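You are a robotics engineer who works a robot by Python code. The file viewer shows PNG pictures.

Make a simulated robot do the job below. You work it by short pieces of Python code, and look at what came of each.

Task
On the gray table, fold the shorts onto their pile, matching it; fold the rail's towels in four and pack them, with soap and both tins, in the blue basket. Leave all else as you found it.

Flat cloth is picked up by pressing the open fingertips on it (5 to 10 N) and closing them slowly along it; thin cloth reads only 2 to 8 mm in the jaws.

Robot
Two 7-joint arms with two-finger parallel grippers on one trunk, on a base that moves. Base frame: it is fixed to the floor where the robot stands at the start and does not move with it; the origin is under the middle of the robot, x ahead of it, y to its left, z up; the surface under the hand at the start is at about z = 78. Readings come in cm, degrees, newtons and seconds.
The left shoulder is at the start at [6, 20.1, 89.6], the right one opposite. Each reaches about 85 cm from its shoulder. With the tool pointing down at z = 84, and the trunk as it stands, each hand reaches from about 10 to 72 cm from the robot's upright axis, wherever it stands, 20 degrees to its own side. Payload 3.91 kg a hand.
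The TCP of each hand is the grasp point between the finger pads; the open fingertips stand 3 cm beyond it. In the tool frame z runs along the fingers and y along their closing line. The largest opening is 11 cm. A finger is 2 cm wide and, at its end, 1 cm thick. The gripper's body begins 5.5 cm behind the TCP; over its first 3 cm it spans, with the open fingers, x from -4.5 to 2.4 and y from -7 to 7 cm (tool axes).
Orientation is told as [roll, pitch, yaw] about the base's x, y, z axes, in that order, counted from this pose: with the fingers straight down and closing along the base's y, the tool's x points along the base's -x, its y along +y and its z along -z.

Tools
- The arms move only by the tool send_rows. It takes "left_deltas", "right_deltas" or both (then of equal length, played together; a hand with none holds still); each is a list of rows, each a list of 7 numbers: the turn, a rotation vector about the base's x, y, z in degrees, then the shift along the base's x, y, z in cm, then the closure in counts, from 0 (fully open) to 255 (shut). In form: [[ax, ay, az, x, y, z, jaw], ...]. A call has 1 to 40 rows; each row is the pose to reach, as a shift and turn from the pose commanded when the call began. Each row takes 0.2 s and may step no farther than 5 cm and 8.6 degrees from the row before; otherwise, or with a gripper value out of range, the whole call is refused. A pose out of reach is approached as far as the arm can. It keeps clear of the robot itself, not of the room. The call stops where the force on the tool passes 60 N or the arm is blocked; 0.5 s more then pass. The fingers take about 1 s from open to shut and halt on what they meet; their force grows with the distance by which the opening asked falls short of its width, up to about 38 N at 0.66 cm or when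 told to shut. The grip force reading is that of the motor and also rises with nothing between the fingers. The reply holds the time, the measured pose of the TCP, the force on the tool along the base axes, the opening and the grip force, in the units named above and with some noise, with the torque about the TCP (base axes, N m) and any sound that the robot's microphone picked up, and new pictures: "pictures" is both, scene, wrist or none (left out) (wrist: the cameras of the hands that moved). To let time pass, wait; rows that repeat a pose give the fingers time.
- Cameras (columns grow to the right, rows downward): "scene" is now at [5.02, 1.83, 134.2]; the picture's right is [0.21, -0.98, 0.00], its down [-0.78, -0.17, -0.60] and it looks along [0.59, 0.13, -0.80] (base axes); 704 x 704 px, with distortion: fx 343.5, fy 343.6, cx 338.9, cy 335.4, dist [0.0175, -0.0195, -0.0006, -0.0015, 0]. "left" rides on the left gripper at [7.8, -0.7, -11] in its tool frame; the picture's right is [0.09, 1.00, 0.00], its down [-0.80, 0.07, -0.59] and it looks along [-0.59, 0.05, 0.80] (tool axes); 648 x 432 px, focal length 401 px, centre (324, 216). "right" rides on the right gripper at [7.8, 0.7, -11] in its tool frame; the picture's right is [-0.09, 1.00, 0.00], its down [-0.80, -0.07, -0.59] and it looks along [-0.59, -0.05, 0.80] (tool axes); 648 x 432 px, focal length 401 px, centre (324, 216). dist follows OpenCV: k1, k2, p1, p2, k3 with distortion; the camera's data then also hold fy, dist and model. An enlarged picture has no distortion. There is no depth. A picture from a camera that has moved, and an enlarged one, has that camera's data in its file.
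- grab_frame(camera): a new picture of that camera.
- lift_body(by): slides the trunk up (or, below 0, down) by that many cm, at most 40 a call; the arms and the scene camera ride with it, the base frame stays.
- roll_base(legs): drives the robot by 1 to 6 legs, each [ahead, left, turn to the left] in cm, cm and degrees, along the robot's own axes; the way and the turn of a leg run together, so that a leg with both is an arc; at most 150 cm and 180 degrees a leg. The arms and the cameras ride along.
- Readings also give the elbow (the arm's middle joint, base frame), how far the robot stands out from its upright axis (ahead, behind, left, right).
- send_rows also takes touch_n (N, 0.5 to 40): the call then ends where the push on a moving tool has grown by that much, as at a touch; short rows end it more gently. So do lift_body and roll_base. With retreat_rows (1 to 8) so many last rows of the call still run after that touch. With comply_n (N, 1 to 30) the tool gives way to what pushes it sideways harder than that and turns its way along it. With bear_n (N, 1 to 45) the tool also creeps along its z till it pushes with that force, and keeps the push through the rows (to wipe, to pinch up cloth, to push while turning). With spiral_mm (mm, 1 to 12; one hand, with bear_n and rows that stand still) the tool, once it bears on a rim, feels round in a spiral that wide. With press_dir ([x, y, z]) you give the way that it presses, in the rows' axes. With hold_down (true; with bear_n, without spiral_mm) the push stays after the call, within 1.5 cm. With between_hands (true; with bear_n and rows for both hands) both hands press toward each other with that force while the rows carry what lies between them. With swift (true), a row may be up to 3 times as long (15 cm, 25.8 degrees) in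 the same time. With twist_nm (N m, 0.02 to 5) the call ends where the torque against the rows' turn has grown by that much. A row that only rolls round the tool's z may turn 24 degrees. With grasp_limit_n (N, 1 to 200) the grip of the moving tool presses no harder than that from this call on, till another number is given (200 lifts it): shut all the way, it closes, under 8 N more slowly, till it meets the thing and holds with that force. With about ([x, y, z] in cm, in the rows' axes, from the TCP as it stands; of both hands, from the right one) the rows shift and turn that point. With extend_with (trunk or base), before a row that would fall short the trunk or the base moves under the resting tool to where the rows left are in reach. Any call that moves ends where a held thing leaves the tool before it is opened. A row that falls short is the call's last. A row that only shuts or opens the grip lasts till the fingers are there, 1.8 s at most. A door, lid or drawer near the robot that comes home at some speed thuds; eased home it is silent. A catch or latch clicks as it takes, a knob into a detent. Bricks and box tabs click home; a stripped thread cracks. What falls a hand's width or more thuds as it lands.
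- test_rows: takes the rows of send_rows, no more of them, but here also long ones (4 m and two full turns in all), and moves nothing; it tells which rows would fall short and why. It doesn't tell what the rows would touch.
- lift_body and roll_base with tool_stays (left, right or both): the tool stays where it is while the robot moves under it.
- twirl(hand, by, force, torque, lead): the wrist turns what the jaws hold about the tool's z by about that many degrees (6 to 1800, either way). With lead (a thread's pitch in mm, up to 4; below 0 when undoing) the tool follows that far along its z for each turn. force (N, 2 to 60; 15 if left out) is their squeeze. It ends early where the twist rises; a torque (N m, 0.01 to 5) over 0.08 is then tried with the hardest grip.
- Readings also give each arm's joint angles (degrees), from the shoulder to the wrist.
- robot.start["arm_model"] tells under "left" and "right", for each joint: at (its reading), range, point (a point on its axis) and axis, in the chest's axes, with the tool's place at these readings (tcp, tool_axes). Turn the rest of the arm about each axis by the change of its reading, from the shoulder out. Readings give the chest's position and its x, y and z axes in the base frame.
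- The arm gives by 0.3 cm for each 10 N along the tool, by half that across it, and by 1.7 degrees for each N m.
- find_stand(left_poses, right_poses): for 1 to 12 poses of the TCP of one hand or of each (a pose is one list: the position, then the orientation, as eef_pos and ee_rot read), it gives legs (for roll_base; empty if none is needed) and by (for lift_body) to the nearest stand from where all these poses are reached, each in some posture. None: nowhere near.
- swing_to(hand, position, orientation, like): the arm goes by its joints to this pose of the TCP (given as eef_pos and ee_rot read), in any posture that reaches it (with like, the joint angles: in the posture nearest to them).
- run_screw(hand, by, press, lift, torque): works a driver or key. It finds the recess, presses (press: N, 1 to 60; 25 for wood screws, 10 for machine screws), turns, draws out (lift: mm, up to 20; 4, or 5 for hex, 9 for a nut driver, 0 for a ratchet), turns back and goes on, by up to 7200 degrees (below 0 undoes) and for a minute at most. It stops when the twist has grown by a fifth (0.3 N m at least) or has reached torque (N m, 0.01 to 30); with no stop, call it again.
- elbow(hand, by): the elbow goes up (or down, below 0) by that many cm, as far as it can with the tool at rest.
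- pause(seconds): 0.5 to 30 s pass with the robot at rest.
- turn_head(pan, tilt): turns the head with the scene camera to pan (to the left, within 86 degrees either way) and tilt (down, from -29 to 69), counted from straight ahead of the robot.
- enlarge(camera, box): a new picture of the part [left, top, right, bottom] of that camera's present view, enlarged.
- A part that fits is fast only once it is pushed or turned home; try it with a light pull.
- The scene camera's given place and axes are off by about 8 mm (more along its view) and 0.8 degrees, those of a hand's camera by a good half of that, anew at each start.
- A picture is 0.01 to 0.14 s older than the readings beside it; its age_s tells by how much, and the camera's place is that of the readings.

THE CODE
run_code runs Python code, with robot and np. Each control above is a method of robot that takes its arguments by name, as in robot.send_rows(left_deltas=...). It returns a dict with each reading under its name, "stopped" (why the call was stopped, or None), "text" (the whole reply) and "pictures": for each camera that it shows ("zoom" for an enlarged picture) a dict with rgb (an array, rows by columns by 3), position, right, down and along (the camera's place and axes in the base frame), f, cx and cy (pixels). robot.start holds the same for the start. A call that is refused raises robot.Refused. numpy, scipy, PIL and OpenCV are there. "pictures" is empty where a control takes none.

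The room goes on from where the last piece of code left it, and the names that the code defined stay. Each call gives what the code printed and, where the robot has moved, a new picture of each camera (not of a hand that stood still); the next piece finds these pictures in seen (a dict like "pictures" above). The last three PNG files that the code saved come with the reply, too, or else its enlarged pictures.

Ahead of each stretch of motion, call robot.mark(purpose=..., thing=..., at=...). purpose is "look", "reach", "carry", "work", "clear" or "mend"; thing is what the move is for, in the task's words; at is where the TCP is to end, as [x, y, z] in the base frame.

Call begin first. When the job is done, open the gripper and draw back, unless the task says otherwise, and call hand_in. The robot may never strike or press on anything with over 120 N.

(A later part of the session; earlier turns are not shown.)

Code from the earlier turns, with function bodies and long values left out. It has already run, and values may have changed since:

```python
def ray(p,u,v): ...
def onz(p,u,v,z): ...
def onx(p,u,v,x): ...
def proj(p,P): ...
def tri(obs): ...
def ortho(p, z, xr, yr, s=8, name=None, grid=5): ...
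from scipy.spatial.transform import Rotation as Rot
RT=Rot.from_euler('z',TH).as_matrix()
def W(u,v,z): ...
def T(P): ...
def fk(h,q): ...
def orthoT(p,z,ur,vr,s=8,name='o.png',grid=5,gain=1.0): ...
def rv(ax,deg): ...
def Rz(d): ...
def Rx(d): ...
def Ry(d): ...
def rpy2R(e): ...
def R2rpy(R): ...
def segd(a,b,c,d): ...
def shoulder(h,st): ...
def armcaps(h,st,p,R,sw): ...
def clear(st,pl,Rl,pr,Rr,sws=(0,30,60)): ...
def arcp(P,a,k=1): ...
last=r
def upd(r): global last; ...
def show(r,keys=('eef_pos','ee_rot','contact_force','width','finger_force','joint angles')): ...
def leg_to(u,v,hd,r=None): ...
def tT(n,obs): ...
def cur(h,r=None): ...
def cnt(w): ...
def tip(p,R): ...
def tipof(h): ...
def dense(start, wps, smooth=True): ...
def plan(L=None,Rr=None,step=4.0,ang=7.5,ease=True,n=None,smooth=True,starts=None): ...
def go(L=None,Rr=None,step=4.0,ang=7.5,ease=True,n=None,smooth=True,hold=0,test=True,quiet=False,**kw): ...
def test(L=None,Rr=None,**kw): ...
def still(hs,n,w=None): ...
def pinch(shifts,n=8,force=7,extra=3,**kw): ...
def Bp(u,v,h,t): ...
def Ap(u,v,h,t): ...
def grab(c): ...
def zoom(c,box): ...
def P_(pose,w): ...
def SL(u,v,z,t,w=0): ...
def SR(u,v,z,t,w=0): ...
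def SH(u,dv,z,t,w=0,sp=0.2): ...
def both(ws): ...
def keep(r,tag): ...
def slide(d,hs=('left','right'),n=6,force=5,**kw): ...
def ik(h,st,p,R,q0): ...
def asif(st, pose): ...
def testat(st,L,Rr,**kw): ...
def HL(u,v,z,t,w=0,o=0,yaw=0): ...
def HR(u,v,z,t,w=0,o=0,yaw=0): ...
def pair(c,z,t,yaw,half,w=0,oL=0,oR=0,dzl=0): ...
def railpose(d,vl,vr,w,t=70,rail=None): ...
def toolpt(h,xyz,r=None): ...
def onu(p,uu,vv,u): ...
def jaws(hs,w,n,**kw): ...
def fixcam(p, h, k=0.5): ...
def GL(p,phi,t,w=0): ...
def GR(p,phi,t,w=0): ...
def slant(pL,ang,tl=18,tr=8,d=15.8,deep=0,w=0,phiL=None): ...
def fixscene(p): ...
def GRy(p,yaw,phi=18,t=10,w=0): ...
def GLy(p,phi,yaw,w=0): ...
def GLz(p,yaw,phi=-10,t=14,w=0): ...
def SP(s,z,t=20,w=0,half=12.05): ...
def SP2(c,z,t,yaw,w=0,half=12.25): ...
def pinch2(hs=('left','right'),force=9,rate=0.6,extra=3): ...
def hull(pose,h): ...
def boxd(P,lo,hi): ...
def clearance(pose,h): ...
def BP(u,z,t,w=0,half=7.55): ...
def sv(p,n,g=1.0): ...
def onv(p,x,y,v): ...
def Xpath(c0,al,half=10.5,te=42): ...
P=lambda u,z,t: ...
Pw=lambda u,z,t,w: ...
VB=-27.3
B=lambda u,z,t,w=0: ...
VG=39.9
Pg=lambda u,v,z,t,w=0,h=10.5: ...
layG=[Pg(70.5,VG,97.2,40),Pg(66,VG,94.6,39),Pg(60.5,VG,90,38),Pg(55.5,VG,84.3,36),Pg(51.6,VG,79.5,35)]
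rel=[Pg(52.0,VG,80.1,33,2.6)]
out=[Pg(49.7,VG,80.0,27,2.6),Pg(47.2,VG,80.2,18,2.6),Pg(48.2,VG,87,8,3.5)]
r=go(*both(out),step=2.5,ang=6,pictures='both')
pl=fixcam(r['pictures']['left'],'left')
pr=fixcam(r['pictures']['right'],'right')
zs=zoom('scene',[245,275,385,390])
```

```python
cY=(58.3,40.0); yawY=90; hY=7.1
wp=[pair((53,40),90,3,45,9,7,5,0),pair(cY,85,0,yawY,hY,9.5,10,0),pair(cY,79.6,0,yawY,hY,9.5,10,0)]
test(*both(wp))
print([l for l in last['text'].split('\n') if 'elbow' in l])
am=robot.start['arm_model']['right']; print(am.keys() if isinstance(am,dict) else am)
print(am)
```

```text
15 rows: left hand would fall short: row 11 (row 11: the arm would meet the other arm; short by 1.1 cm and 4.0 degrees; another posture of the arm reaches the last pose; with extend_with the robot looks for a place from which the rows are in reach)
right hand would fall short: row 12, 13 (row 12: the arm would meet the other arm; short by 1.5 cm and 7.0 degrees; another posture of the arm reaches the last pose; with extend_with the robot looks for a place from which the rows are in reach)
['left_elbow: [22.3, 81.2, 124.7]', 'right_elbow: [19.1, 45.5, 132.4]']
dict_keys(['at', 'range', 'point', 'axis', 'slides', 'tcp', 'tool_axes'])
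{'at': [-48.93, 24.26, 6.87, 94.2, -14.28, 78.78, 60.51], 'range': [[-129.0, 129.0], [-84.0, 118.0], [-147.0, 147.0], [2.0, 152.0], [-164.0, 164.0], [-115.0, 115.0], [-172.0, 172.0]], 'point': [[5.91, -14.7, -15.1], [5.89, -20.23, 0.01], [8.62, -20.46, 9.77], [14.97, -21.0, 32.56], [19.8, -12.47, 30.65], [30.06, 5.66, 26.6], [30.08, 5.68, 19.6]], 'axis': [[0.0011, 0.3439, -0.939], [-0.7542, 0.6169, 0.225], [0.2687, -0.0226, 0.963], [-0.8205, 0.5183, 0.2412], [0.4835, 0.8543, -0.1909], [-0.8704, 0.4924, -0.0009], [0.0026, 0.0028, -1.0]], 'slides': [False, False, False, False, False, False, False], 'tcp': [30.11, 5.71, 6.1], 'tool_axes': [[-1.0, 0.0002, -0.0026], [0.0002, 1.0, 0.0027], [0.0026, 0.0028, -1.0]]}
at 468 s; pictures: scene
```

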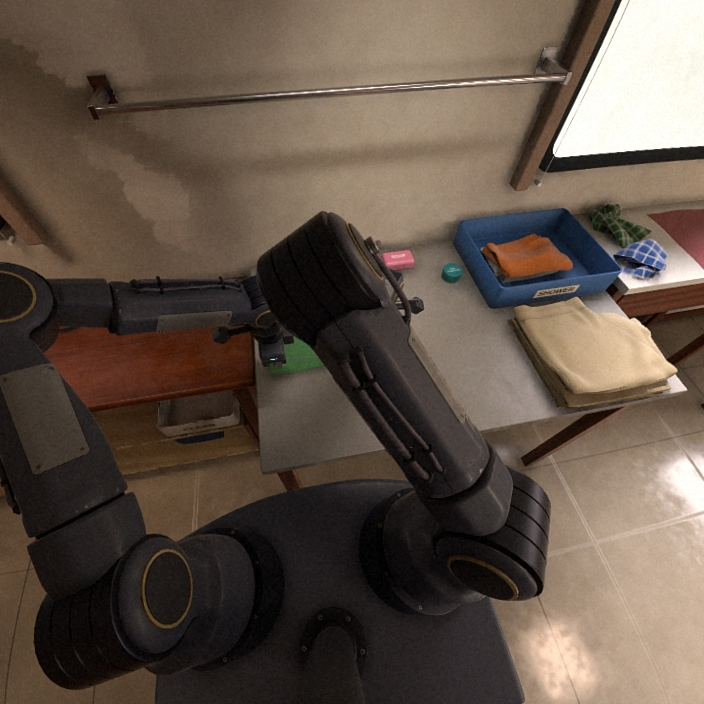

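```python
for name,wp in dict(
 mirror=[pair((53,40),90,3,-45,9,7,0,5),pair(cY,85,0,-90,hY,9.5,0,10),pair(cY,78.7,0,-90,hY,9.5,0,10)],
 mirror2=[pair((53,40),90,3,-45,9,7,0,5),pair(cY,85,0,-90,hY,9.5,-4,10),pair(cY,78.7,0,-90,hY,9.5,-4,10)],
 wide=[pair((55,39),90,3,45,12,7,5,0),pair((58.3,40),87,0,88,10,9.5,10,0),pair(cY,84,0,90,hY,9.5,10,0),pair(cY,78.7,0,90,hY,9.5,10,0)],
 wide15=[pair((55,39),90,3,45,12,7,8,0),pair((58.3,40),87,0,88,10,9.5,15,0),pair(cY,84,0,90,7.3,9.5,15,0),pair(cY,78.7,0,90,7.3,9.5,15,0)],
 ).items():
    print(name,end=': '); test(*both(wp))
def FK(h,q,r=None):
    r=r or last; m=robot.start['arm_model'][h]; R=np.eye(3);t=np.zeros(3);pts=[]
    for i in range(7):
        p=np.array(m['point'][i]);a=np.array(m['axis'][i]);a=a/np.linalg.norm(a)
        pts.append(R@p+t)
        Q=Rot.from_rotvec(a*np.radians(q[i]-m['at'][i])).as_matrix()
        t=R@(p-Q@p)+t;R=R@Q
    C=np.array([r[k] for k in r if k.startswith('chest') and 'ax' in k]).reshape(3,3).T
    c=np.array(r['chest position'])
    A=C@R@np.array(m['tool_axes']).T
    return T(c+C@(R@np.array(m['tcp'])+t)),RT.T@A,[T(c+C@p) for p in pts]
print([k for k in last if k.startswith('chest')])
p,A,pts=FK('right',last['right_joint angles']); print(p,R2rpy(A),np.round(pts,1))
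```

```text
mirror: 16 rows: left hand would fall short: row 15 (row 15: the arm would meet the other arm; short by 2.0 cm and 0.0 degrees; the last pose is in reach with the trunk moved by -5.0 cm; with extend_with the robot looks for a place from which the rows are in reach)
mirror2: 16 rows: every row is in reach
wide: 16 rows: left hand would fall short: row 12 (row 12: the arm would meet the other arm; short by 0.9 cm and 4.0 degrees; another posture of the arm reaches the last pose; with extend_with the robot looks for a place from which the rows are in reach)
right hand would fall short: row 12 (row 12: the arm would meet the other arm; short by 1.1 cm and 4.0 degrees; another posture of the arm reaches the last pose; with extend_with the robot looks for a place from which the rows are in reach)
wide15: 16 rows: left hand would fall short: row 12, 13, 14 (row 12: the arm would meet the other arm; short by 0.9 cm and 4.0 degrees; another posture of the arm reaches the last pose; with extend_with the robot looks for a place from which the rows are in reach)
right hand would fall short: row 13 (row 13: the arm would meet the other arm; short by 0.8 cm and 4.0 degrees; another posture of the arm reaches the last pose; with extend_with the robot looks for a place from which the rows are in reach)
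['chest position', 'chest axes']
[47.65 29.3  89.94] [-8.02  0.03 89.74] [[  6.1  31.9  95. ]
 [  6.1  26.4 110.1]
 [ 12.2  31.  116.8]
 [ 26.5  41.7 132.3]
 [ 32.4  37.7 125.2]
 [ 44.8  29.3 110.2]
 [ 45.8  29.3 103.3]]
at 468 s; pictures: scene
```

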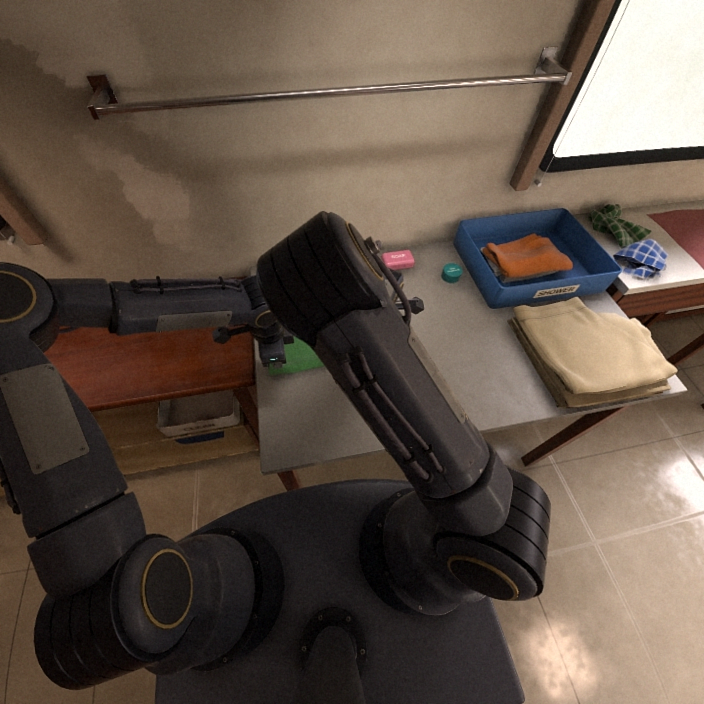

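```python
from scipy.optimize import least_squares
def IK(h,pose,q0,wq=0.02):
    def f(q):
        p,A,_=FK(h,q); return np.r_[p-pose[0],Rot.from_matrix(A@pose[1].T).as_rotvec()*30,(np.array(q)-q0)*wq*0.1]
    s=least_squares(f,np.array(q0,float)); return s.x,np.linalg.norm(f(s.x)[:6])
tgt=HR(64.5,37,89,0,9.5,0,80)
q1,e=IK('right',tgt,[-5,75,25,45,-45,70,-140]); print(q1.round(1),e)
q0=np.array(last['right_joint angles'])
for s in np.linspace(0,1,9):
    p,A,pts=FK('right',q0+(q1-q0)*s); H=hull((p,A,0),'right')
    print(round(s,2),p.round(1),R2rpy(A).round(0),'elbow',pts[3].round(0),'tip z',round((p+A[:,2]*3)[2],1),'hull minz',H[:,2].min().round(1),'max v',H[:,1].max().round(1),'max u',H[:,0].max().round(1))
print(R2rpy(RT@tgt[1]),W(*tgt[0]))
```

```text
[  -1.7   70.4   24.3   47.9  -44.7   74.1 -142.4] 7.184989283806796e-05
0.0 [47.6 29.3 89.9] [-8.  0. 90.] elbow [ 27.  42. 132.] tip z 87.0 hull minz 94.4 max v 33.9 max u 53.8
0.12 [55.1 33.1 88.5] [-21.   4. 108.] elbow [ 29.  40. 131.] tip z 85.7 hull minz 90.9 max v 37.7 max u 60.0
0.25 [61.2 36.2 88.3] [-30.  14. 119.] elbow [ 31.  38. 130.] tip z 85.8 hull minz 88.9 max v 41.8 max u 64.2
0.38 [65.7 37.9 88.9] [-32.  26. 125.] elbow [ 33.  36. 129.] tip z 86.6 hull minz 88.5 max v 44.5 max u 67.3
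0.5 [68.6 38.1 89.5] [-27.  35. 130.] elbow [ 34.  34. 127.] tip z 87.3 hull minz 89.3 max v 46.1 max u 69.7
0.62 [69.6 37.3 89.7] [-15.  38. 137.] elbow [ 36.  31. 126.] tip z 87.5 hull minz 90.7 max v 46.6 max u 71.3
0.75 [68.9 36.6 89.8] [ -2.  31. 148.] elbow [ 37.  29. 124.] tip z 87.2 hull minz 92.0 max v 46.8 max u 72.8
0.88 [66.9 36.5 90.2] [  5.  17. 158.] elbow [ 37.  26. 123.] tip z 87.3 hull minz 94.0 max v 45.7 max u 74.3
1.0 [64.5 37.  92. ] [  0.   0. 170.] elbow [ 38.  23. 121.] tip z 89.0 hull minz 97.5 max v 44.3 max u 74.7
[  0.    0.  179.4] [57.59 47.04 92.  ]
at 468 s; pictures: none, as the robot has not moved
```

```python
robot.mark(purpose='reach',thing='green towel',at=list(map(float,W(cY[0]+hY,cY[1],81.6))))
r=upd(robot.swing_to(hand='right',position=[float(x) for x in W(*tgt[0])],orientation=[float(x) for x in R2rpy(RT@tgt[1])],like=[float(x) for x in q1])); show(r)
f1=pair(cY,85,0,yawY,hY,9.5,10,0); f2=pair(cY,79.6,0,yawY,hY,9.5,10,0)
Lw=[HL(48.5,45,87.5,3,7,6,50),f1[0],f2[0]]; Rw=[HR(65.4,38.5,87.5,0,7,0,86),f1[1],f2[1]]
test(Lw,Rw)
```

```text
t 472.0 stopped: None base [-7.35, 45.78, 8.7] -> T [ 0.23 46.37] -0.7 chest z 110.15 out [75.0, 29.0, 37.0, 31.0]
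  left T [47.76 50.41 89.93] rpyT [  7.8   0.1 -89.9] F [-0.1 -0.2  0.1] w 3.36 g 0.0 q [8.6, 59.7, 42.4, 100.2, -75.1, 60.3, -15.7]
  right T [64.47 36.99 91.96] rpyT [  0.1  -0.2 169.9] F [ 0.1 -0.3  0.8] w 3.4 g 0.1 q [-1.6, 70.1, 24.4, 48.4, -44.7, 74.0, -142.2]
15 rows: every row is in reach
at 472 s; pictures: scene, right
```

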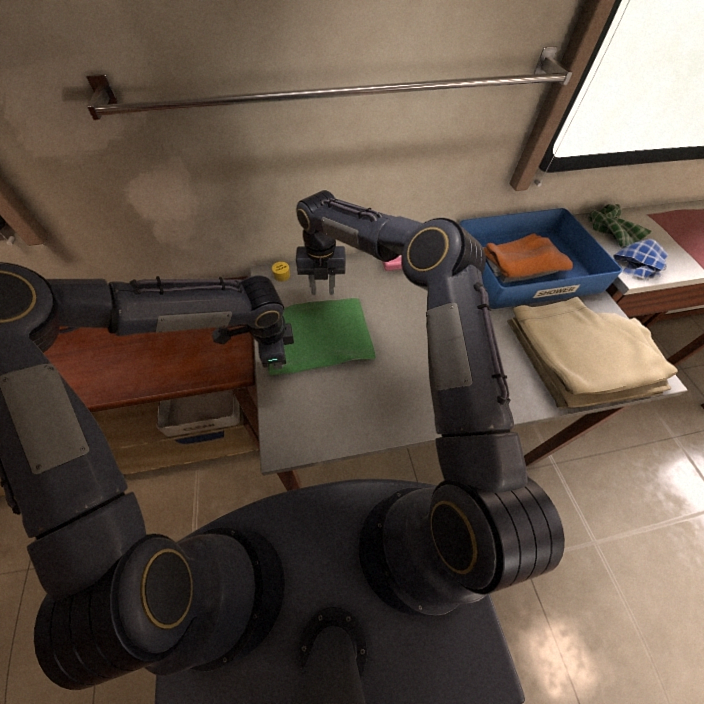

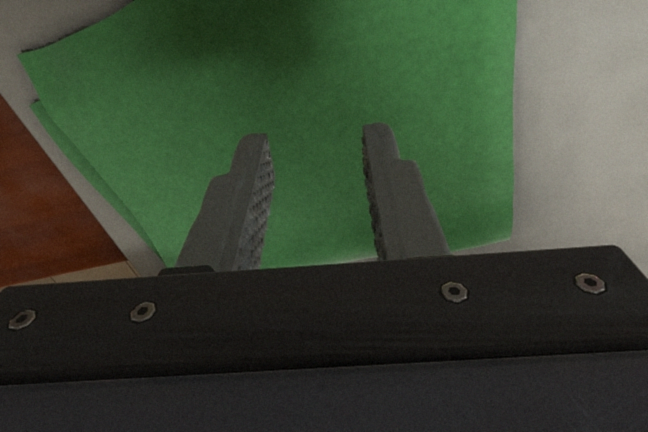

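```python
r=go(Lw,Rw,pictures='none')
assert not r['stopped']
r=upd(robot.send_rows(**still(('left','right'),6),bear_n=9,press_dir=[0,0,-1],pictures='both')); show(r); keep(r,'green pressed')
```

```text
t 476.0 stopped: None base [-7.35, 45.78, 8.7] -> T [ 0.23 46.37] -0.7 chest z 110.18 out [76.0, 29.0, 29.0, 29.0]
  left T [50.68 39.94 82.49] rpyT [  0.2 -10.2   0. ] F [-0.2 -0.8  0.4] w 9.46 g 0.0 q [-10.9, 74.3, 27.5, 81.9, -72.8, 51.9, 77.8]
  right T [65.44 39.99 82.66] rpyT [  -0.1    0.2 -179.9] F [-0.  -0.3  0.5] w 9.46 g 0.1 q [-2.7, 82.8, 23.4, 40.3, -47.2, 68.3, -151.9]
  NOTE: ["left joints allow a turn about the tool's z of: [250.0, -180.0]", "right joints allow a turn about the tool's z of: [340.0, -20.0]"]
t 477.5 stopped: None base [-7.35, 45.78, 8.7] -> T [ 0.23 46.37] -0.7 chest z 110.2 out [76.0, 29.0, 29.0, 29.0]
  left T [50.72 39.92 81.75] rpyT [  0.2 -10.3  -0. ] F [-0.8  1.2  9.6] w 9.46 g 0.1 q [-11.0, 75.3, 26.9, 81.2, -73.2, 51.2, 77.9]
  right T [65.47 40.05 81.73] rpyT [  -0.1    0.3 -179.9] F [-0.9 -1.2  8.6] w 9.44 g 0.0 q [-2.7, 84.3, 23.1, 38.9, -47.3, 67.9, -152.3]
  NOTE: ["left joints allow a turn about the tool's z of: [250.0, -180.0]", "right joints allow a turn about the tool's z of: [340.0, -20.0]"]
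at 477 s; pictures: scene, right, left
```

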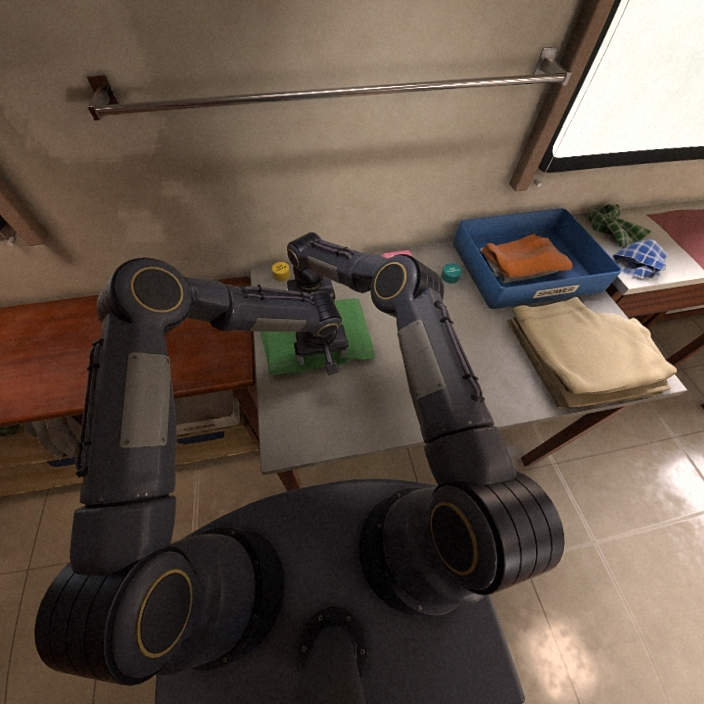

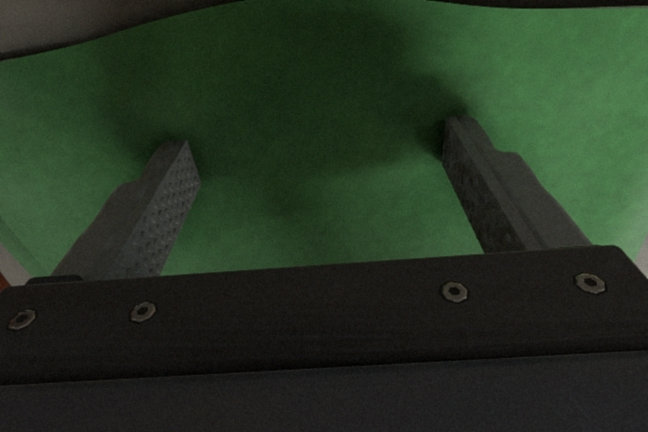

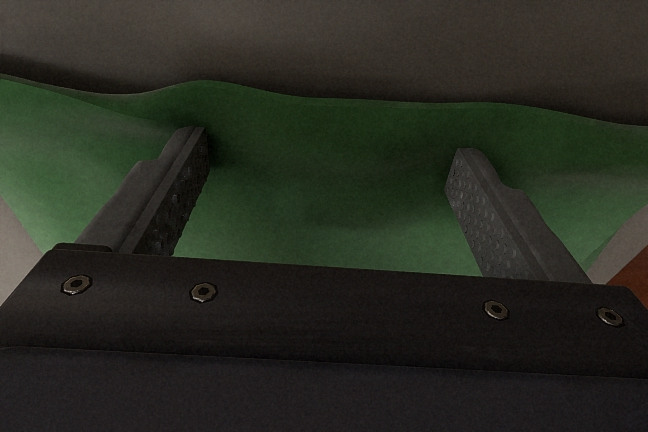

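```python
robot.mark(purpose='work',thing='green towel',at=list(map(float,W(cY[0],cY[1],81.7))))
r=pinch2(); keep(r,'green pinched')
```

```text
t 483.4 stopped: None base [-7.35, 45.78, 8.7] -> T [ 0.23 46.37] -0.7 chest z 110.19 out [76.0, 29.0, 29.0, 29.0]
  left T [50.74 39.89 81.83] rpyT [ -0.1 -10.4  -0.1] F [0.3 0.9 9.8] w 1.08 g 36.3 q [-11.1, 75.0, 26.6, 81.5, -73.1, 50.6, 77.9]
  right T [65.48 40.03 81.87] rpyT [ -0.5   0.1 180. ] F [ 0.5 -1.3  8.6] w 1.08 g 35.4 q [-2.6, 84.1, 23.3, 39.0, -46.9, 68.0, -152.5]
  NOTE: ["left joints allow a turn about the tool's z of: [250.0, -180.0]", "right joints allow a turn about the tool's z of: [340.0, -20.0]"]
at 483 s; pictures: scene, right, left
```

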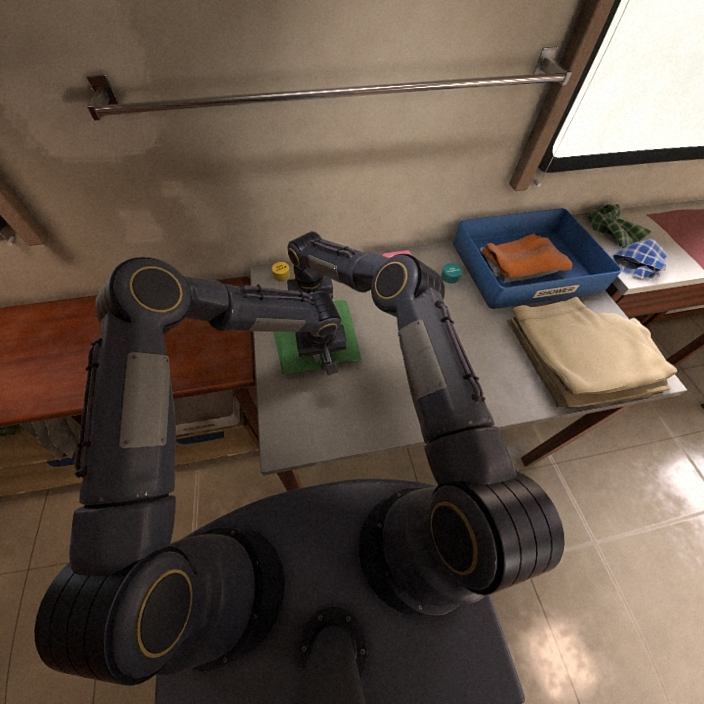

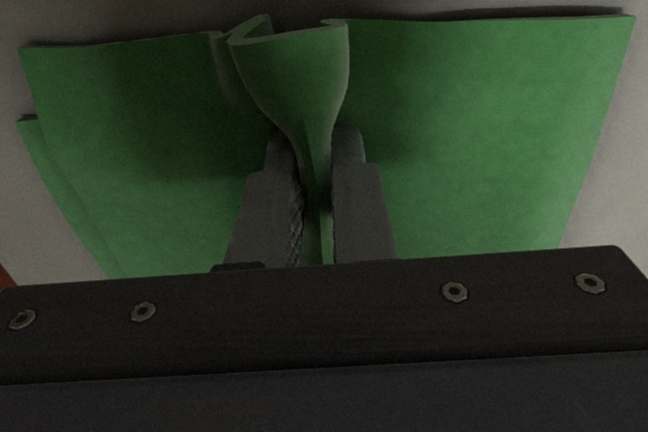

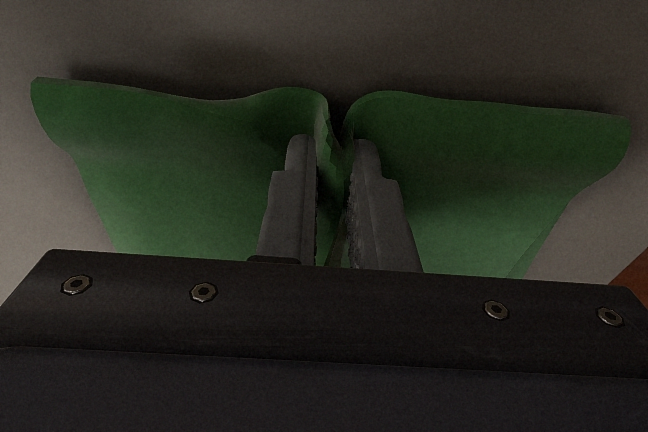

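```python
hG=6.95
robot.mark(purpose='carry',thing='green towel',at=list(map(float,W(62,VB,103))))
r=go(*both([pair(cY,91,0,yawY,hG,0,10,0),pair((59,41),97,10,50,hG,0,7,1),pair((63,42),101,34,0,hG,0,3,2)]),step=3.2,pictures='both'); keep(r,'green lift')
```

```text
t 487.7 stopped: None base [-7.35, 45.78, 8.7] -> T [ 0.23 46.37] -0.7 chest z 110.2 out [64.0, 29.0, 36.0, 31.0]
  left T [ 61.31  49.17 103.04] rpyT [ 34.4  -2.1 -91.5] F [-1.9 -0.8  0.9] w 0.97 g 31.3 q [2.3, 51.5, 40.9, 86.7, -84.8, 53.9, -19.4]
  right T [ 61.3   34.98 103.04] rpyT [-33.6  -1.6  91.2] F [ 0.2 -0.2 -0.7] w 0.93 g 29.1 q [-14.9, 38.4, -0.9, 91.2, -49.8, 28.8, -43.0]
  NOTE: ["left joints allow a turn about the tool's z of: [150.0, -190.0]", "right joints allow a turn about the tool's z of: [300.0, -140.0]"]
at 488 s; pictures: scene, right, left
```

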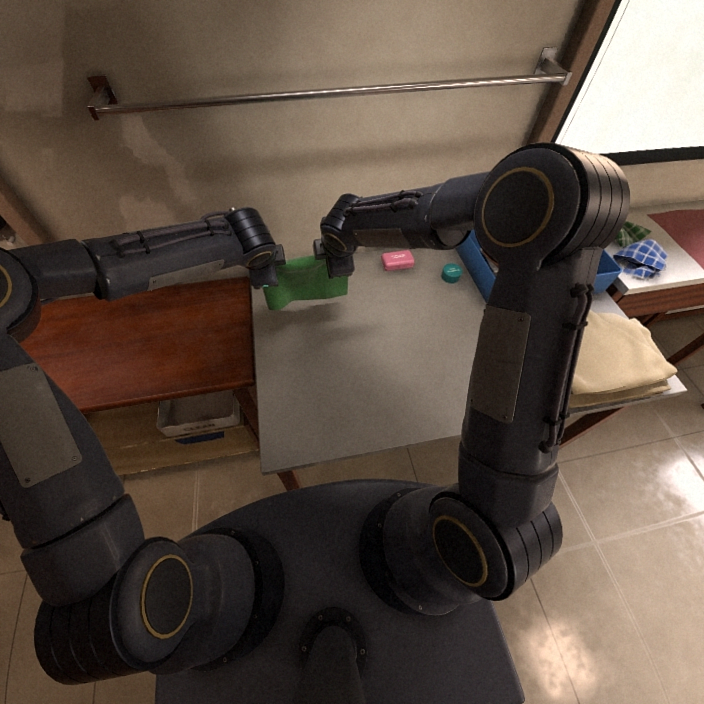

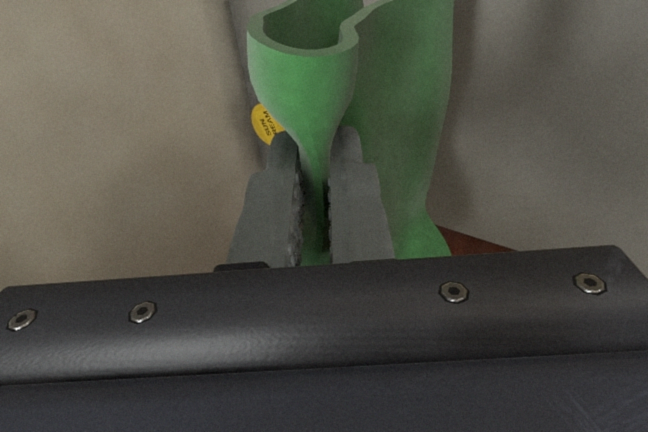

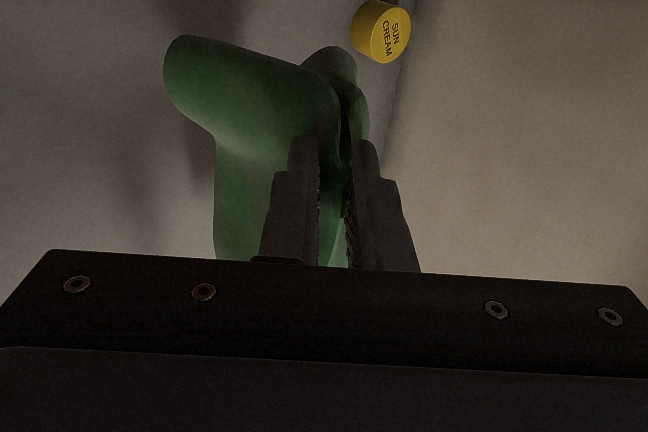

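```python
r=upd(robot.roll_base(legs=[leg_to(0.3,-23.3,0)])); show(r); keep(r,'green at basket')
zs=zoom('scene',[245,235,365,335]); sv(zs,'/tmp/zs.png',1.5)
print(tipof('left'),tipof('right'))
```

```text
t 492.5 stopped: None base [4.43, -24.11, 9.8] -> T [  0.43 -24.51] 0.4 chest z 110.2 out [64.0, 29.0, 36.0, 31.0]
  left T [ 61.64 -21.02 103.05] rpyT [ 34.3  -2.2 -90.6] F [-1.8 -1.4  0.6] w 0.97 g 31.6 q [2.3, 51.5, 40.9, 86.7, -84.8, 54.0, -19.4]
  right T [ 61.85 -35.25 103.08] rpyT [-33.6  -1.6  92.1] F [ 0.3  0.1 -0.7] w 0.93 g 29.5 q [-14.8, 38.3, -0.8, 91.2, -49.8, 28.9, -43.1]
[ 63.33 -21.13 100.57] [ 63.51 -35.12 100.58]
at 493 s; pictures: scene, right, left, zs.png
```

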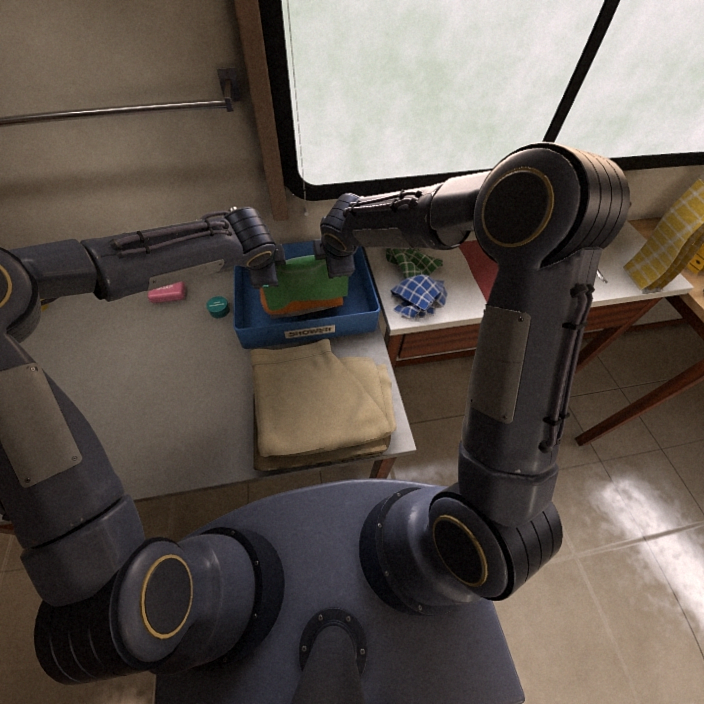

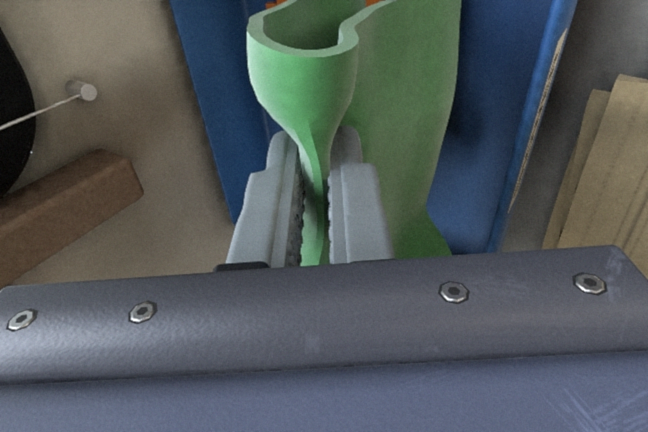

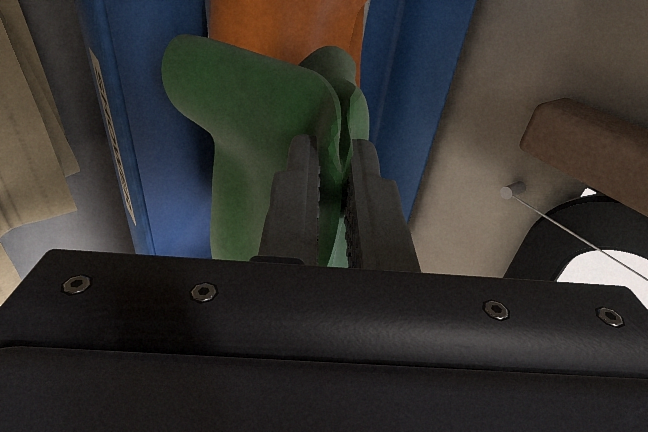

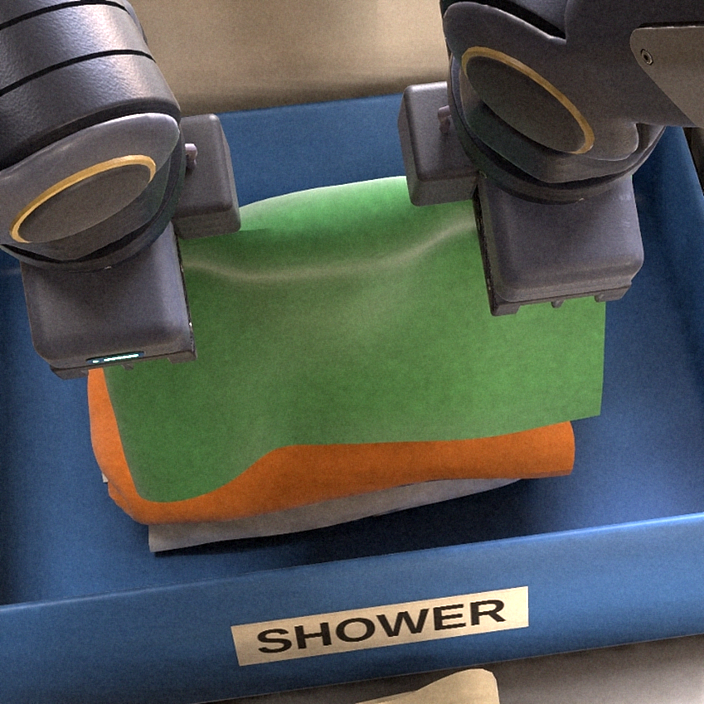

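```python
pl=fixcam(grab('left'),'left');pr=fixcam(grab('right'),'right');ps=fixscene(zs)
X,res=tri([(pl,178,38),(ps,160,501)]);print('low L',T(X).round(1),np.round(res,2))
for z in (89.5,90.5,91.5): print(T(onz(ps,290,446,z)).round(1),T(onz(ps,450,440,z)).round(1),T(onz(ps,600,415,z)).round(1))
for x,y in [(458,20),(453,100),(432,200)]: print([T(onz(pr,x,y,z)).round(1) for z in (89.5,90.5,91.5)])
VB=-26.6
B=lambda u,z,t,w=0: BP(u,z,t,w,6.95)
for p in [B(82.5,95,52),B(84.6,92,55),B(84,90.4,53),B(80,90,45)]: print(clearance(p[0],'left'),clearance(p[1],'right')['frame'])
```

```text
low L [ 61.2 -19.6  89.1] [0.03 0.03]
[ 62.9 -25.3  89.5] [ 62.1 -32.   89.5] [ 62.4 -38.5  89.5]
[ 62.  -25.3  90.5] [ 61.3 -31.9  90.5] [ 61.6 -38.3  90.5]
[ 61.2 -25.3  91.5] [ 60.4 -31.8  91.5] [ 60.7 -38.1  91.5]
[array([ 61.9, -37.3,  89.5]), array([ 61.6, -37.6,  90.5]), array([ 61.3, -37.9,  91.5])]
[array([ 61.6, -33.1,  89.5]), array([ 61.3, -33.5,  90.5]), array([ 61. , -34. ,  91.5])]
[array([ 62. , -25.6,  89.5]), array([ 61.7, -26.4,  90.5]), array([ 61.4, -27.2,  91.5])]
{'near': 13.8, 'far': 17.8, 'left': 10.0, 'right': 25.1, 'frame': 4.3, 'low': 94.6} 6.4
{'near': 12.3, 'far': 14.2, 'left': 7.5, 'right': 23.7, 'frame': 2.7, 'low': 91.1} 5.5
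{'near': 11.3, 'far': 13.8, 'left': 6.9, 'right': 23.3, 'frame': 3.0, 'low': 89.8} 5.6
{'near': 9.9, 'far': 16.4, 'left': 7.5, 'right': 23.5, 'frame': 5.4, 'low': 91.0} 7.2
at 493 s; pictures: none, as the robot has not moved
```

```python
VB=-26.4
p1=[B(74,99,43),B(82,95,52),B(84.3,92.3,55)]
p2=[B(83.2,91.2,52),B(80,90.8,46),B(76,90.0,39),B(72.3,89.0,34)]
robot.mark(purpose='carry',thing='green towel',at=list(map(float,W(72.3,VB,89))))
r=go(*both(p1),step=3,pictures='none',quiet=True); print(r['stopped'],r['left_width'],r['right_width'])
assert not r['stopped']
r=go(*both(p2),step=1.6,hold=1,pictures='both'); keep(r,'green drag')
zl=zoom('left',[170,0,500,220]); zr=zoom('right',[150,0,480,220])
sv(zl,'/tmp/zl.png',2.2); sv(zr,'/tmp/zr.png',1.6)
```

```text
None 0.95 0.93
t 498.3 stopped: None base [4.43, -24.1, 9.8] -> T [  0.43 -24.5 ] 0.4 chest z 110.23 out [73.0, 29.0, 34.0, 29.0]
  left T [ 70.69 -19.39  91.59] rpyT [ 34.5  -2.7 -91.5] F [-1.6 -0.7  0.7] w 0.93 g 30.7 q [4.4, 70.4, 36.1, 67.0, -90.6, 44.7, -28.4]
  right T [ 70.63 -33.57  91.48] rpyT [-34.4  -2.   91.3] F [ 0.3 -0.6 -0.3] w 0.91 g 28.7 q [-10.5, 61.7, -1.9, 70.6, -52.5, 23.3, -41.9]
  NOTE: ["left joints allow a turn about the tool's z of: [140.0, -200.0]", "right joints allow a turn about the tool's z of: [290.0, -140.0]"]
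at 499 s; pictures: scene, right, left, zl.png, zr.png
```

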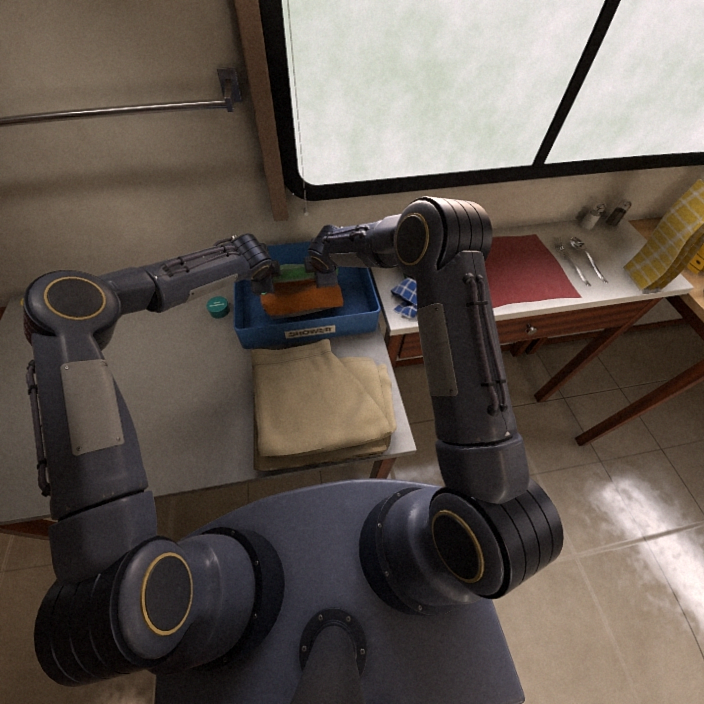

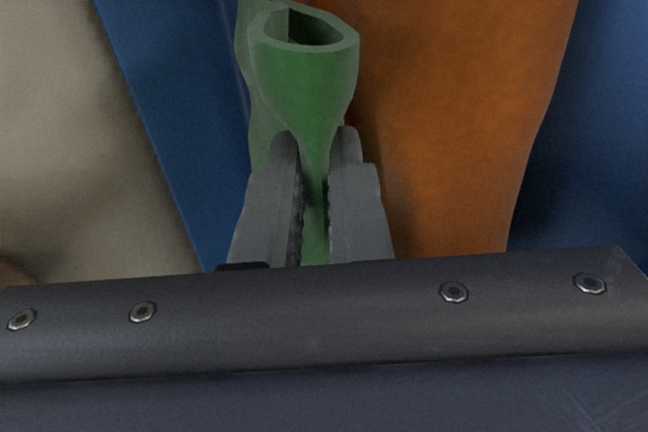

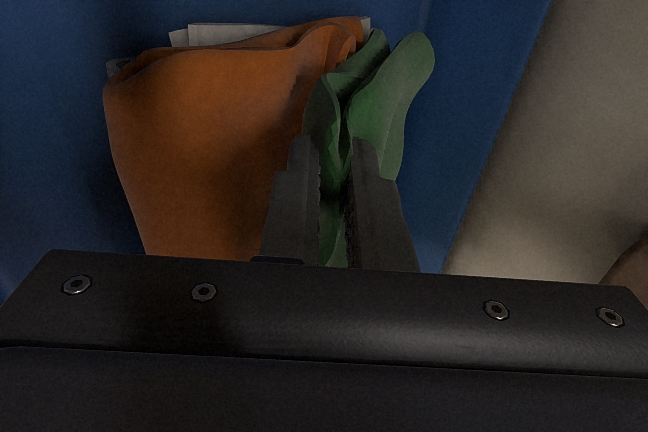

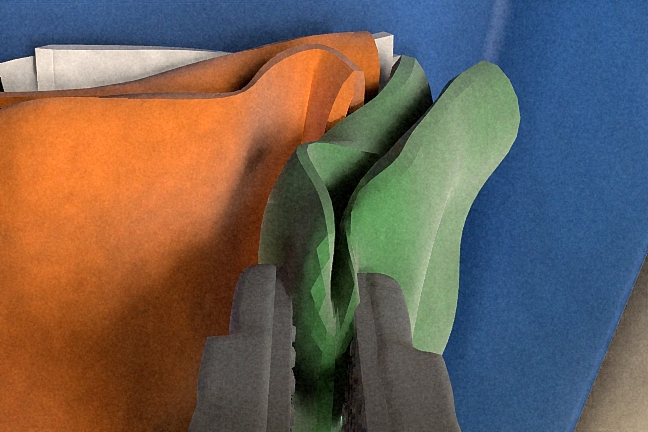

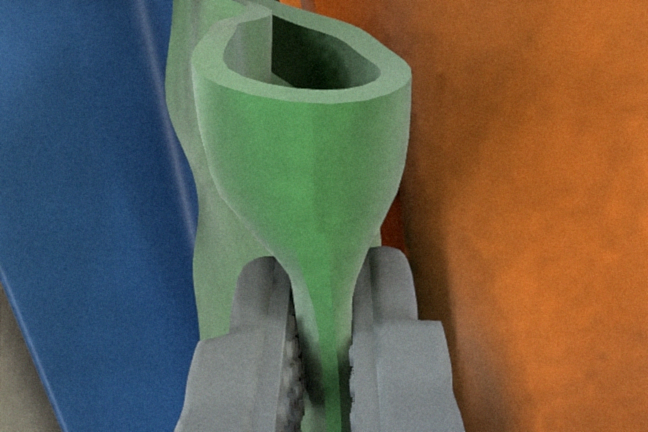

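```python
ql=fixcam(zl,'left')
for n,(x,y) in dict(or_arch=(318,46),or_end=(362,72),or_low=(370,33),white=(392,35),g_low=(408,57),g_up=(490,62),or_fold=(-125,165)).items():
    print(n,[T(onz(ql,x,y,z)).round(1) for z in (80,82,84,85.5)])
z3=zoom('left',[270,0,450,120]); sv(z3,'/tmp/z3.png',2.4)
zs=zoom('scene',[250,240,355,325]); sv(zs,'/tmp/zs.png',1.6)
```

```text
or_arch [array([ 78.5, -17.3,  80. ]), array([ 77. , -16.7,  82. ]), array([ 75.5, -16.1,  84. ]), array([ 74.4, -15.6,  85.5])]
or_end [array([ 80.2, -18.2,  80. ]), array([ 78.6, -17.5,  82. ]), array([ 77. , -16.8,  84. ]), array([ 75.7, -16.2,  85.5])]
or_low [array([ 80.4, -17.1,  80. ]), array([ 78.7, -16.5,  82. ]), array([ 77.1, -15.9,  84. ]), array([ 75.8, -15.4,  85.5])]
white [array([ 81.2, -17.2,  80. ]), array([ 79.5, -16.6,  82. ]), array([ 77.8, -16. ,  84. ]), array([ 76.4, -15.5,  85.5])]
g_low [array([ 82. , -17.9,  80. ]), array([ 80.2, -17.2,  82. ]), array([ 78.4, -16.5,  84. ]), array([ 77. , -16. ,  85.5])]
g_up [array([ 85.8, -18.4,  80. ]), array([ 83.6, -17.6,  82. ]), array([ 81.4, -16.9,  84. ]), array([ 79.8, -16.4,  85.5])]
or_fold [array([ 66.2, -19. ,  80. ]), array([ 65.9, -18.2,  82. ]), array([ 65.7, -17.4,  84. ]), array([ 65.5, -16.8,  85.5])]
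at 499 s; pictures: z3.png, zs.png
```

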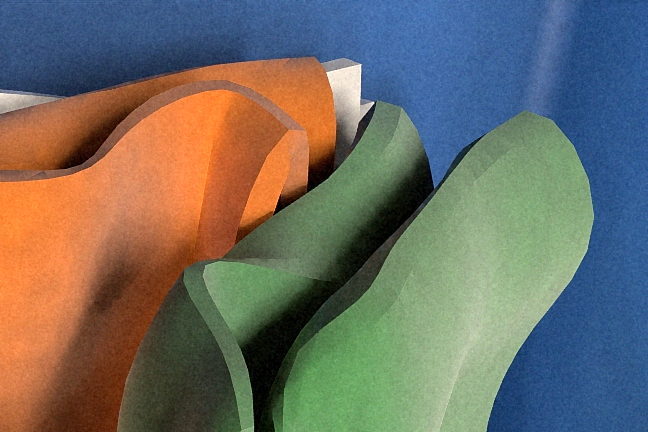

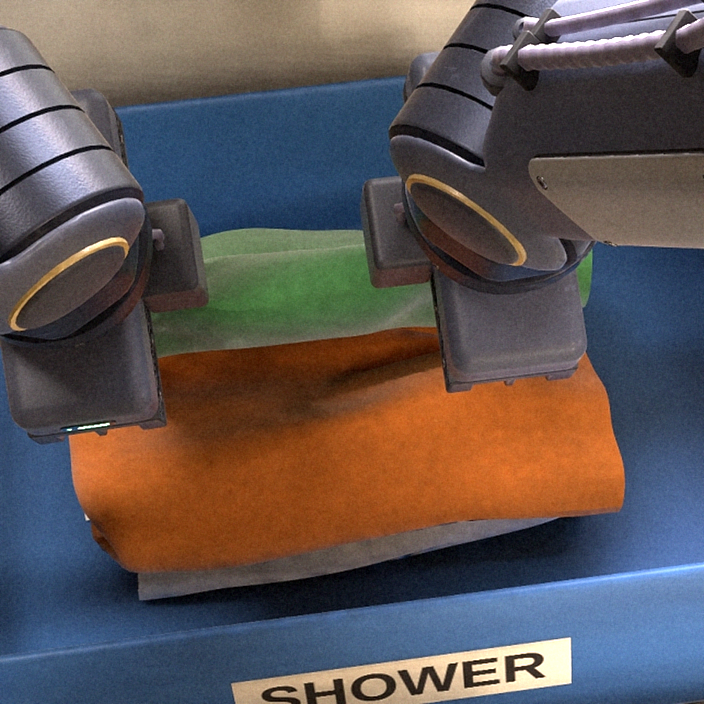

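```python
robot.mark(purpose='carry',thing='green towel',at=list(map(float,W(73,VB,86.2))))
r=go(*both([B(74.0,88.0,38),B(73.2,86.2,40)]),step=1.0,hold=1,pictures='both'); keep(r,'green down')
zl=zoom('left',[170,0,500,220]); zr=zoom('right',[150,0,480,220])
sv(zl,'/tmp/zl.png',2.2); sv(zr,'/tmp/zr.png',1.6)
```

```text
t 500.9 stopped: None base [4.43, -24.1, 9.8] -> T [  0.43 -24.5 ] 0.4 chest z 110.23 out [74.0, 29.0, 34.0, 29.0]
  left T [ 71.23 -19.25  88.42] rpyT [ 39.9  -2.3 -91.8] F [-2.1 -1.1  1.2] w 0.93 g 30.7 q [3.9, 72.6, 30.5, 69.0, -102.3, 37.9, -15.9]
  right T [ 71.26 -33.51  88.43] rpyT [-39.7  -1.2  91.3] F [ 0.2 -0.6  0.3] w 0.93 g 28.8 q [-17.4, 66.6, -16.0, 72.1, -57.5, 10.8, -28.0]
  NOTE: ["left joints allow a turn about the tool's z of: [150.0, -220.0]", "right joints allow a turn about the tool's z of: [300.0, -150.0]"]
at 501 s; pictures: scene, right, left, zl.png, zr.png
```

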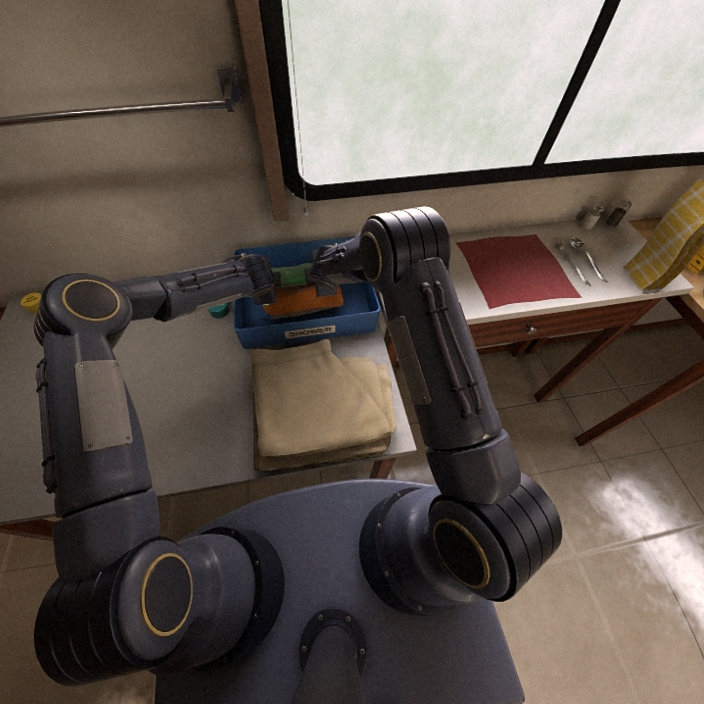

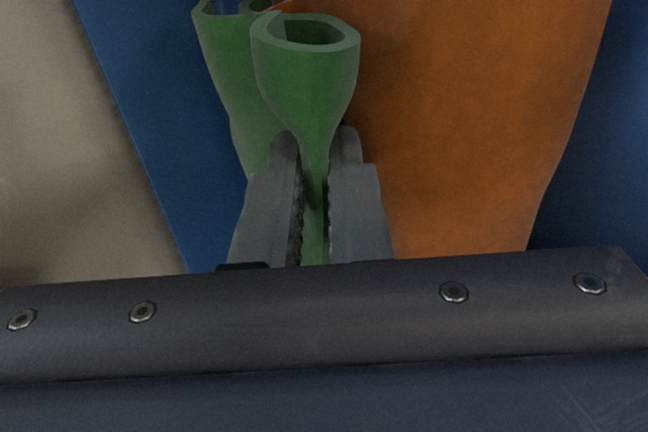

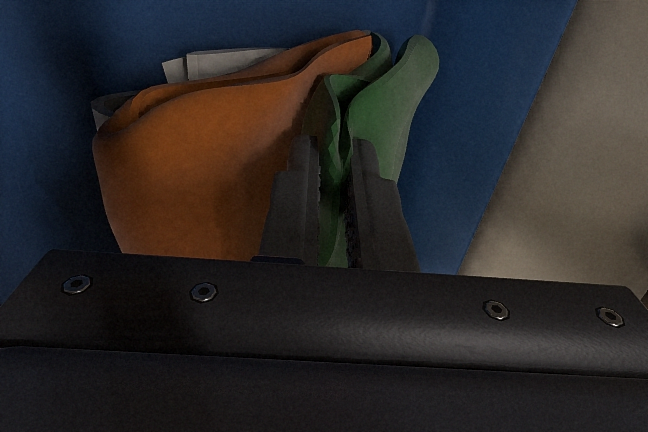

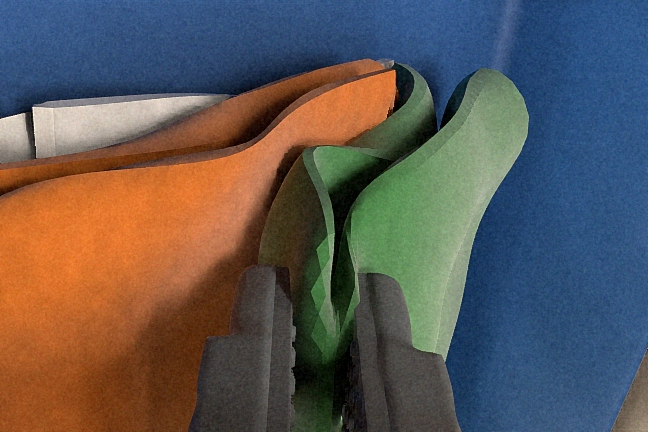

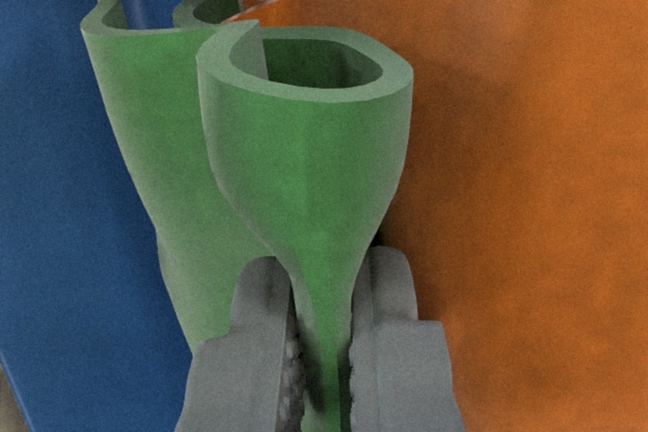

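```python
o=[B(72.1,86.3,38),B(72.1,86.9,37,3),B(70.2,87.6,31,3),B(68.2,89,25,3),B(66.5,93,22,3),B(64,99,22,3)]
r=go(*both(o[:1]),n=2,ease=False,quiet=True,pictures='none')
robot.mark(purpose='clear',thing='green towel',at=list(map(float,W(64,VB,101))))
r=go(*both(o[1:2]),n=3,ease=False,hold=1,quiet=True,pictures='none')
r=go(*both(o[2:]),step=2.2,pictures='both'); keep(r,'green released')
zs=zoom('scene',[245,235,365,335]); sv(zs,'/tmp/zs.png',1.5)
```

```text
t 505.9 stopped: None base [4.43, -24.1, 9.8] -> T [  0.43 -24.5 ] 0.4 chest z 110.21 out [66.0, 29.0, 37.0, 32.0]
  left T [ 62.81 -19.35 101.75] rpyT [ 22.4  -2.6 -90.9] F [-0.9 -0.8  0. ] w 3.06 g 0.0 q [5.0, 56.5, 44.7, 75.5, -71.9, 62.4, -36.2]
  right T [ 62.85 -33.4  101.84] rpyT [-21.8  -2.   90.7] F [ 0.1 -0.7  0. ] w 3.02 g 0.0 q [-9.4, 45.6, 9.7, 78.0, -41.6, 46.5, -52.0]
  NOTE: ["left joints allow a turn about the tool's z of: [130.0, -280.0]", "right joints allow a turn about the tool's z of: [280.0, -130.0]"]
at 506 s; pictures: scene, right, left, zs.png
```

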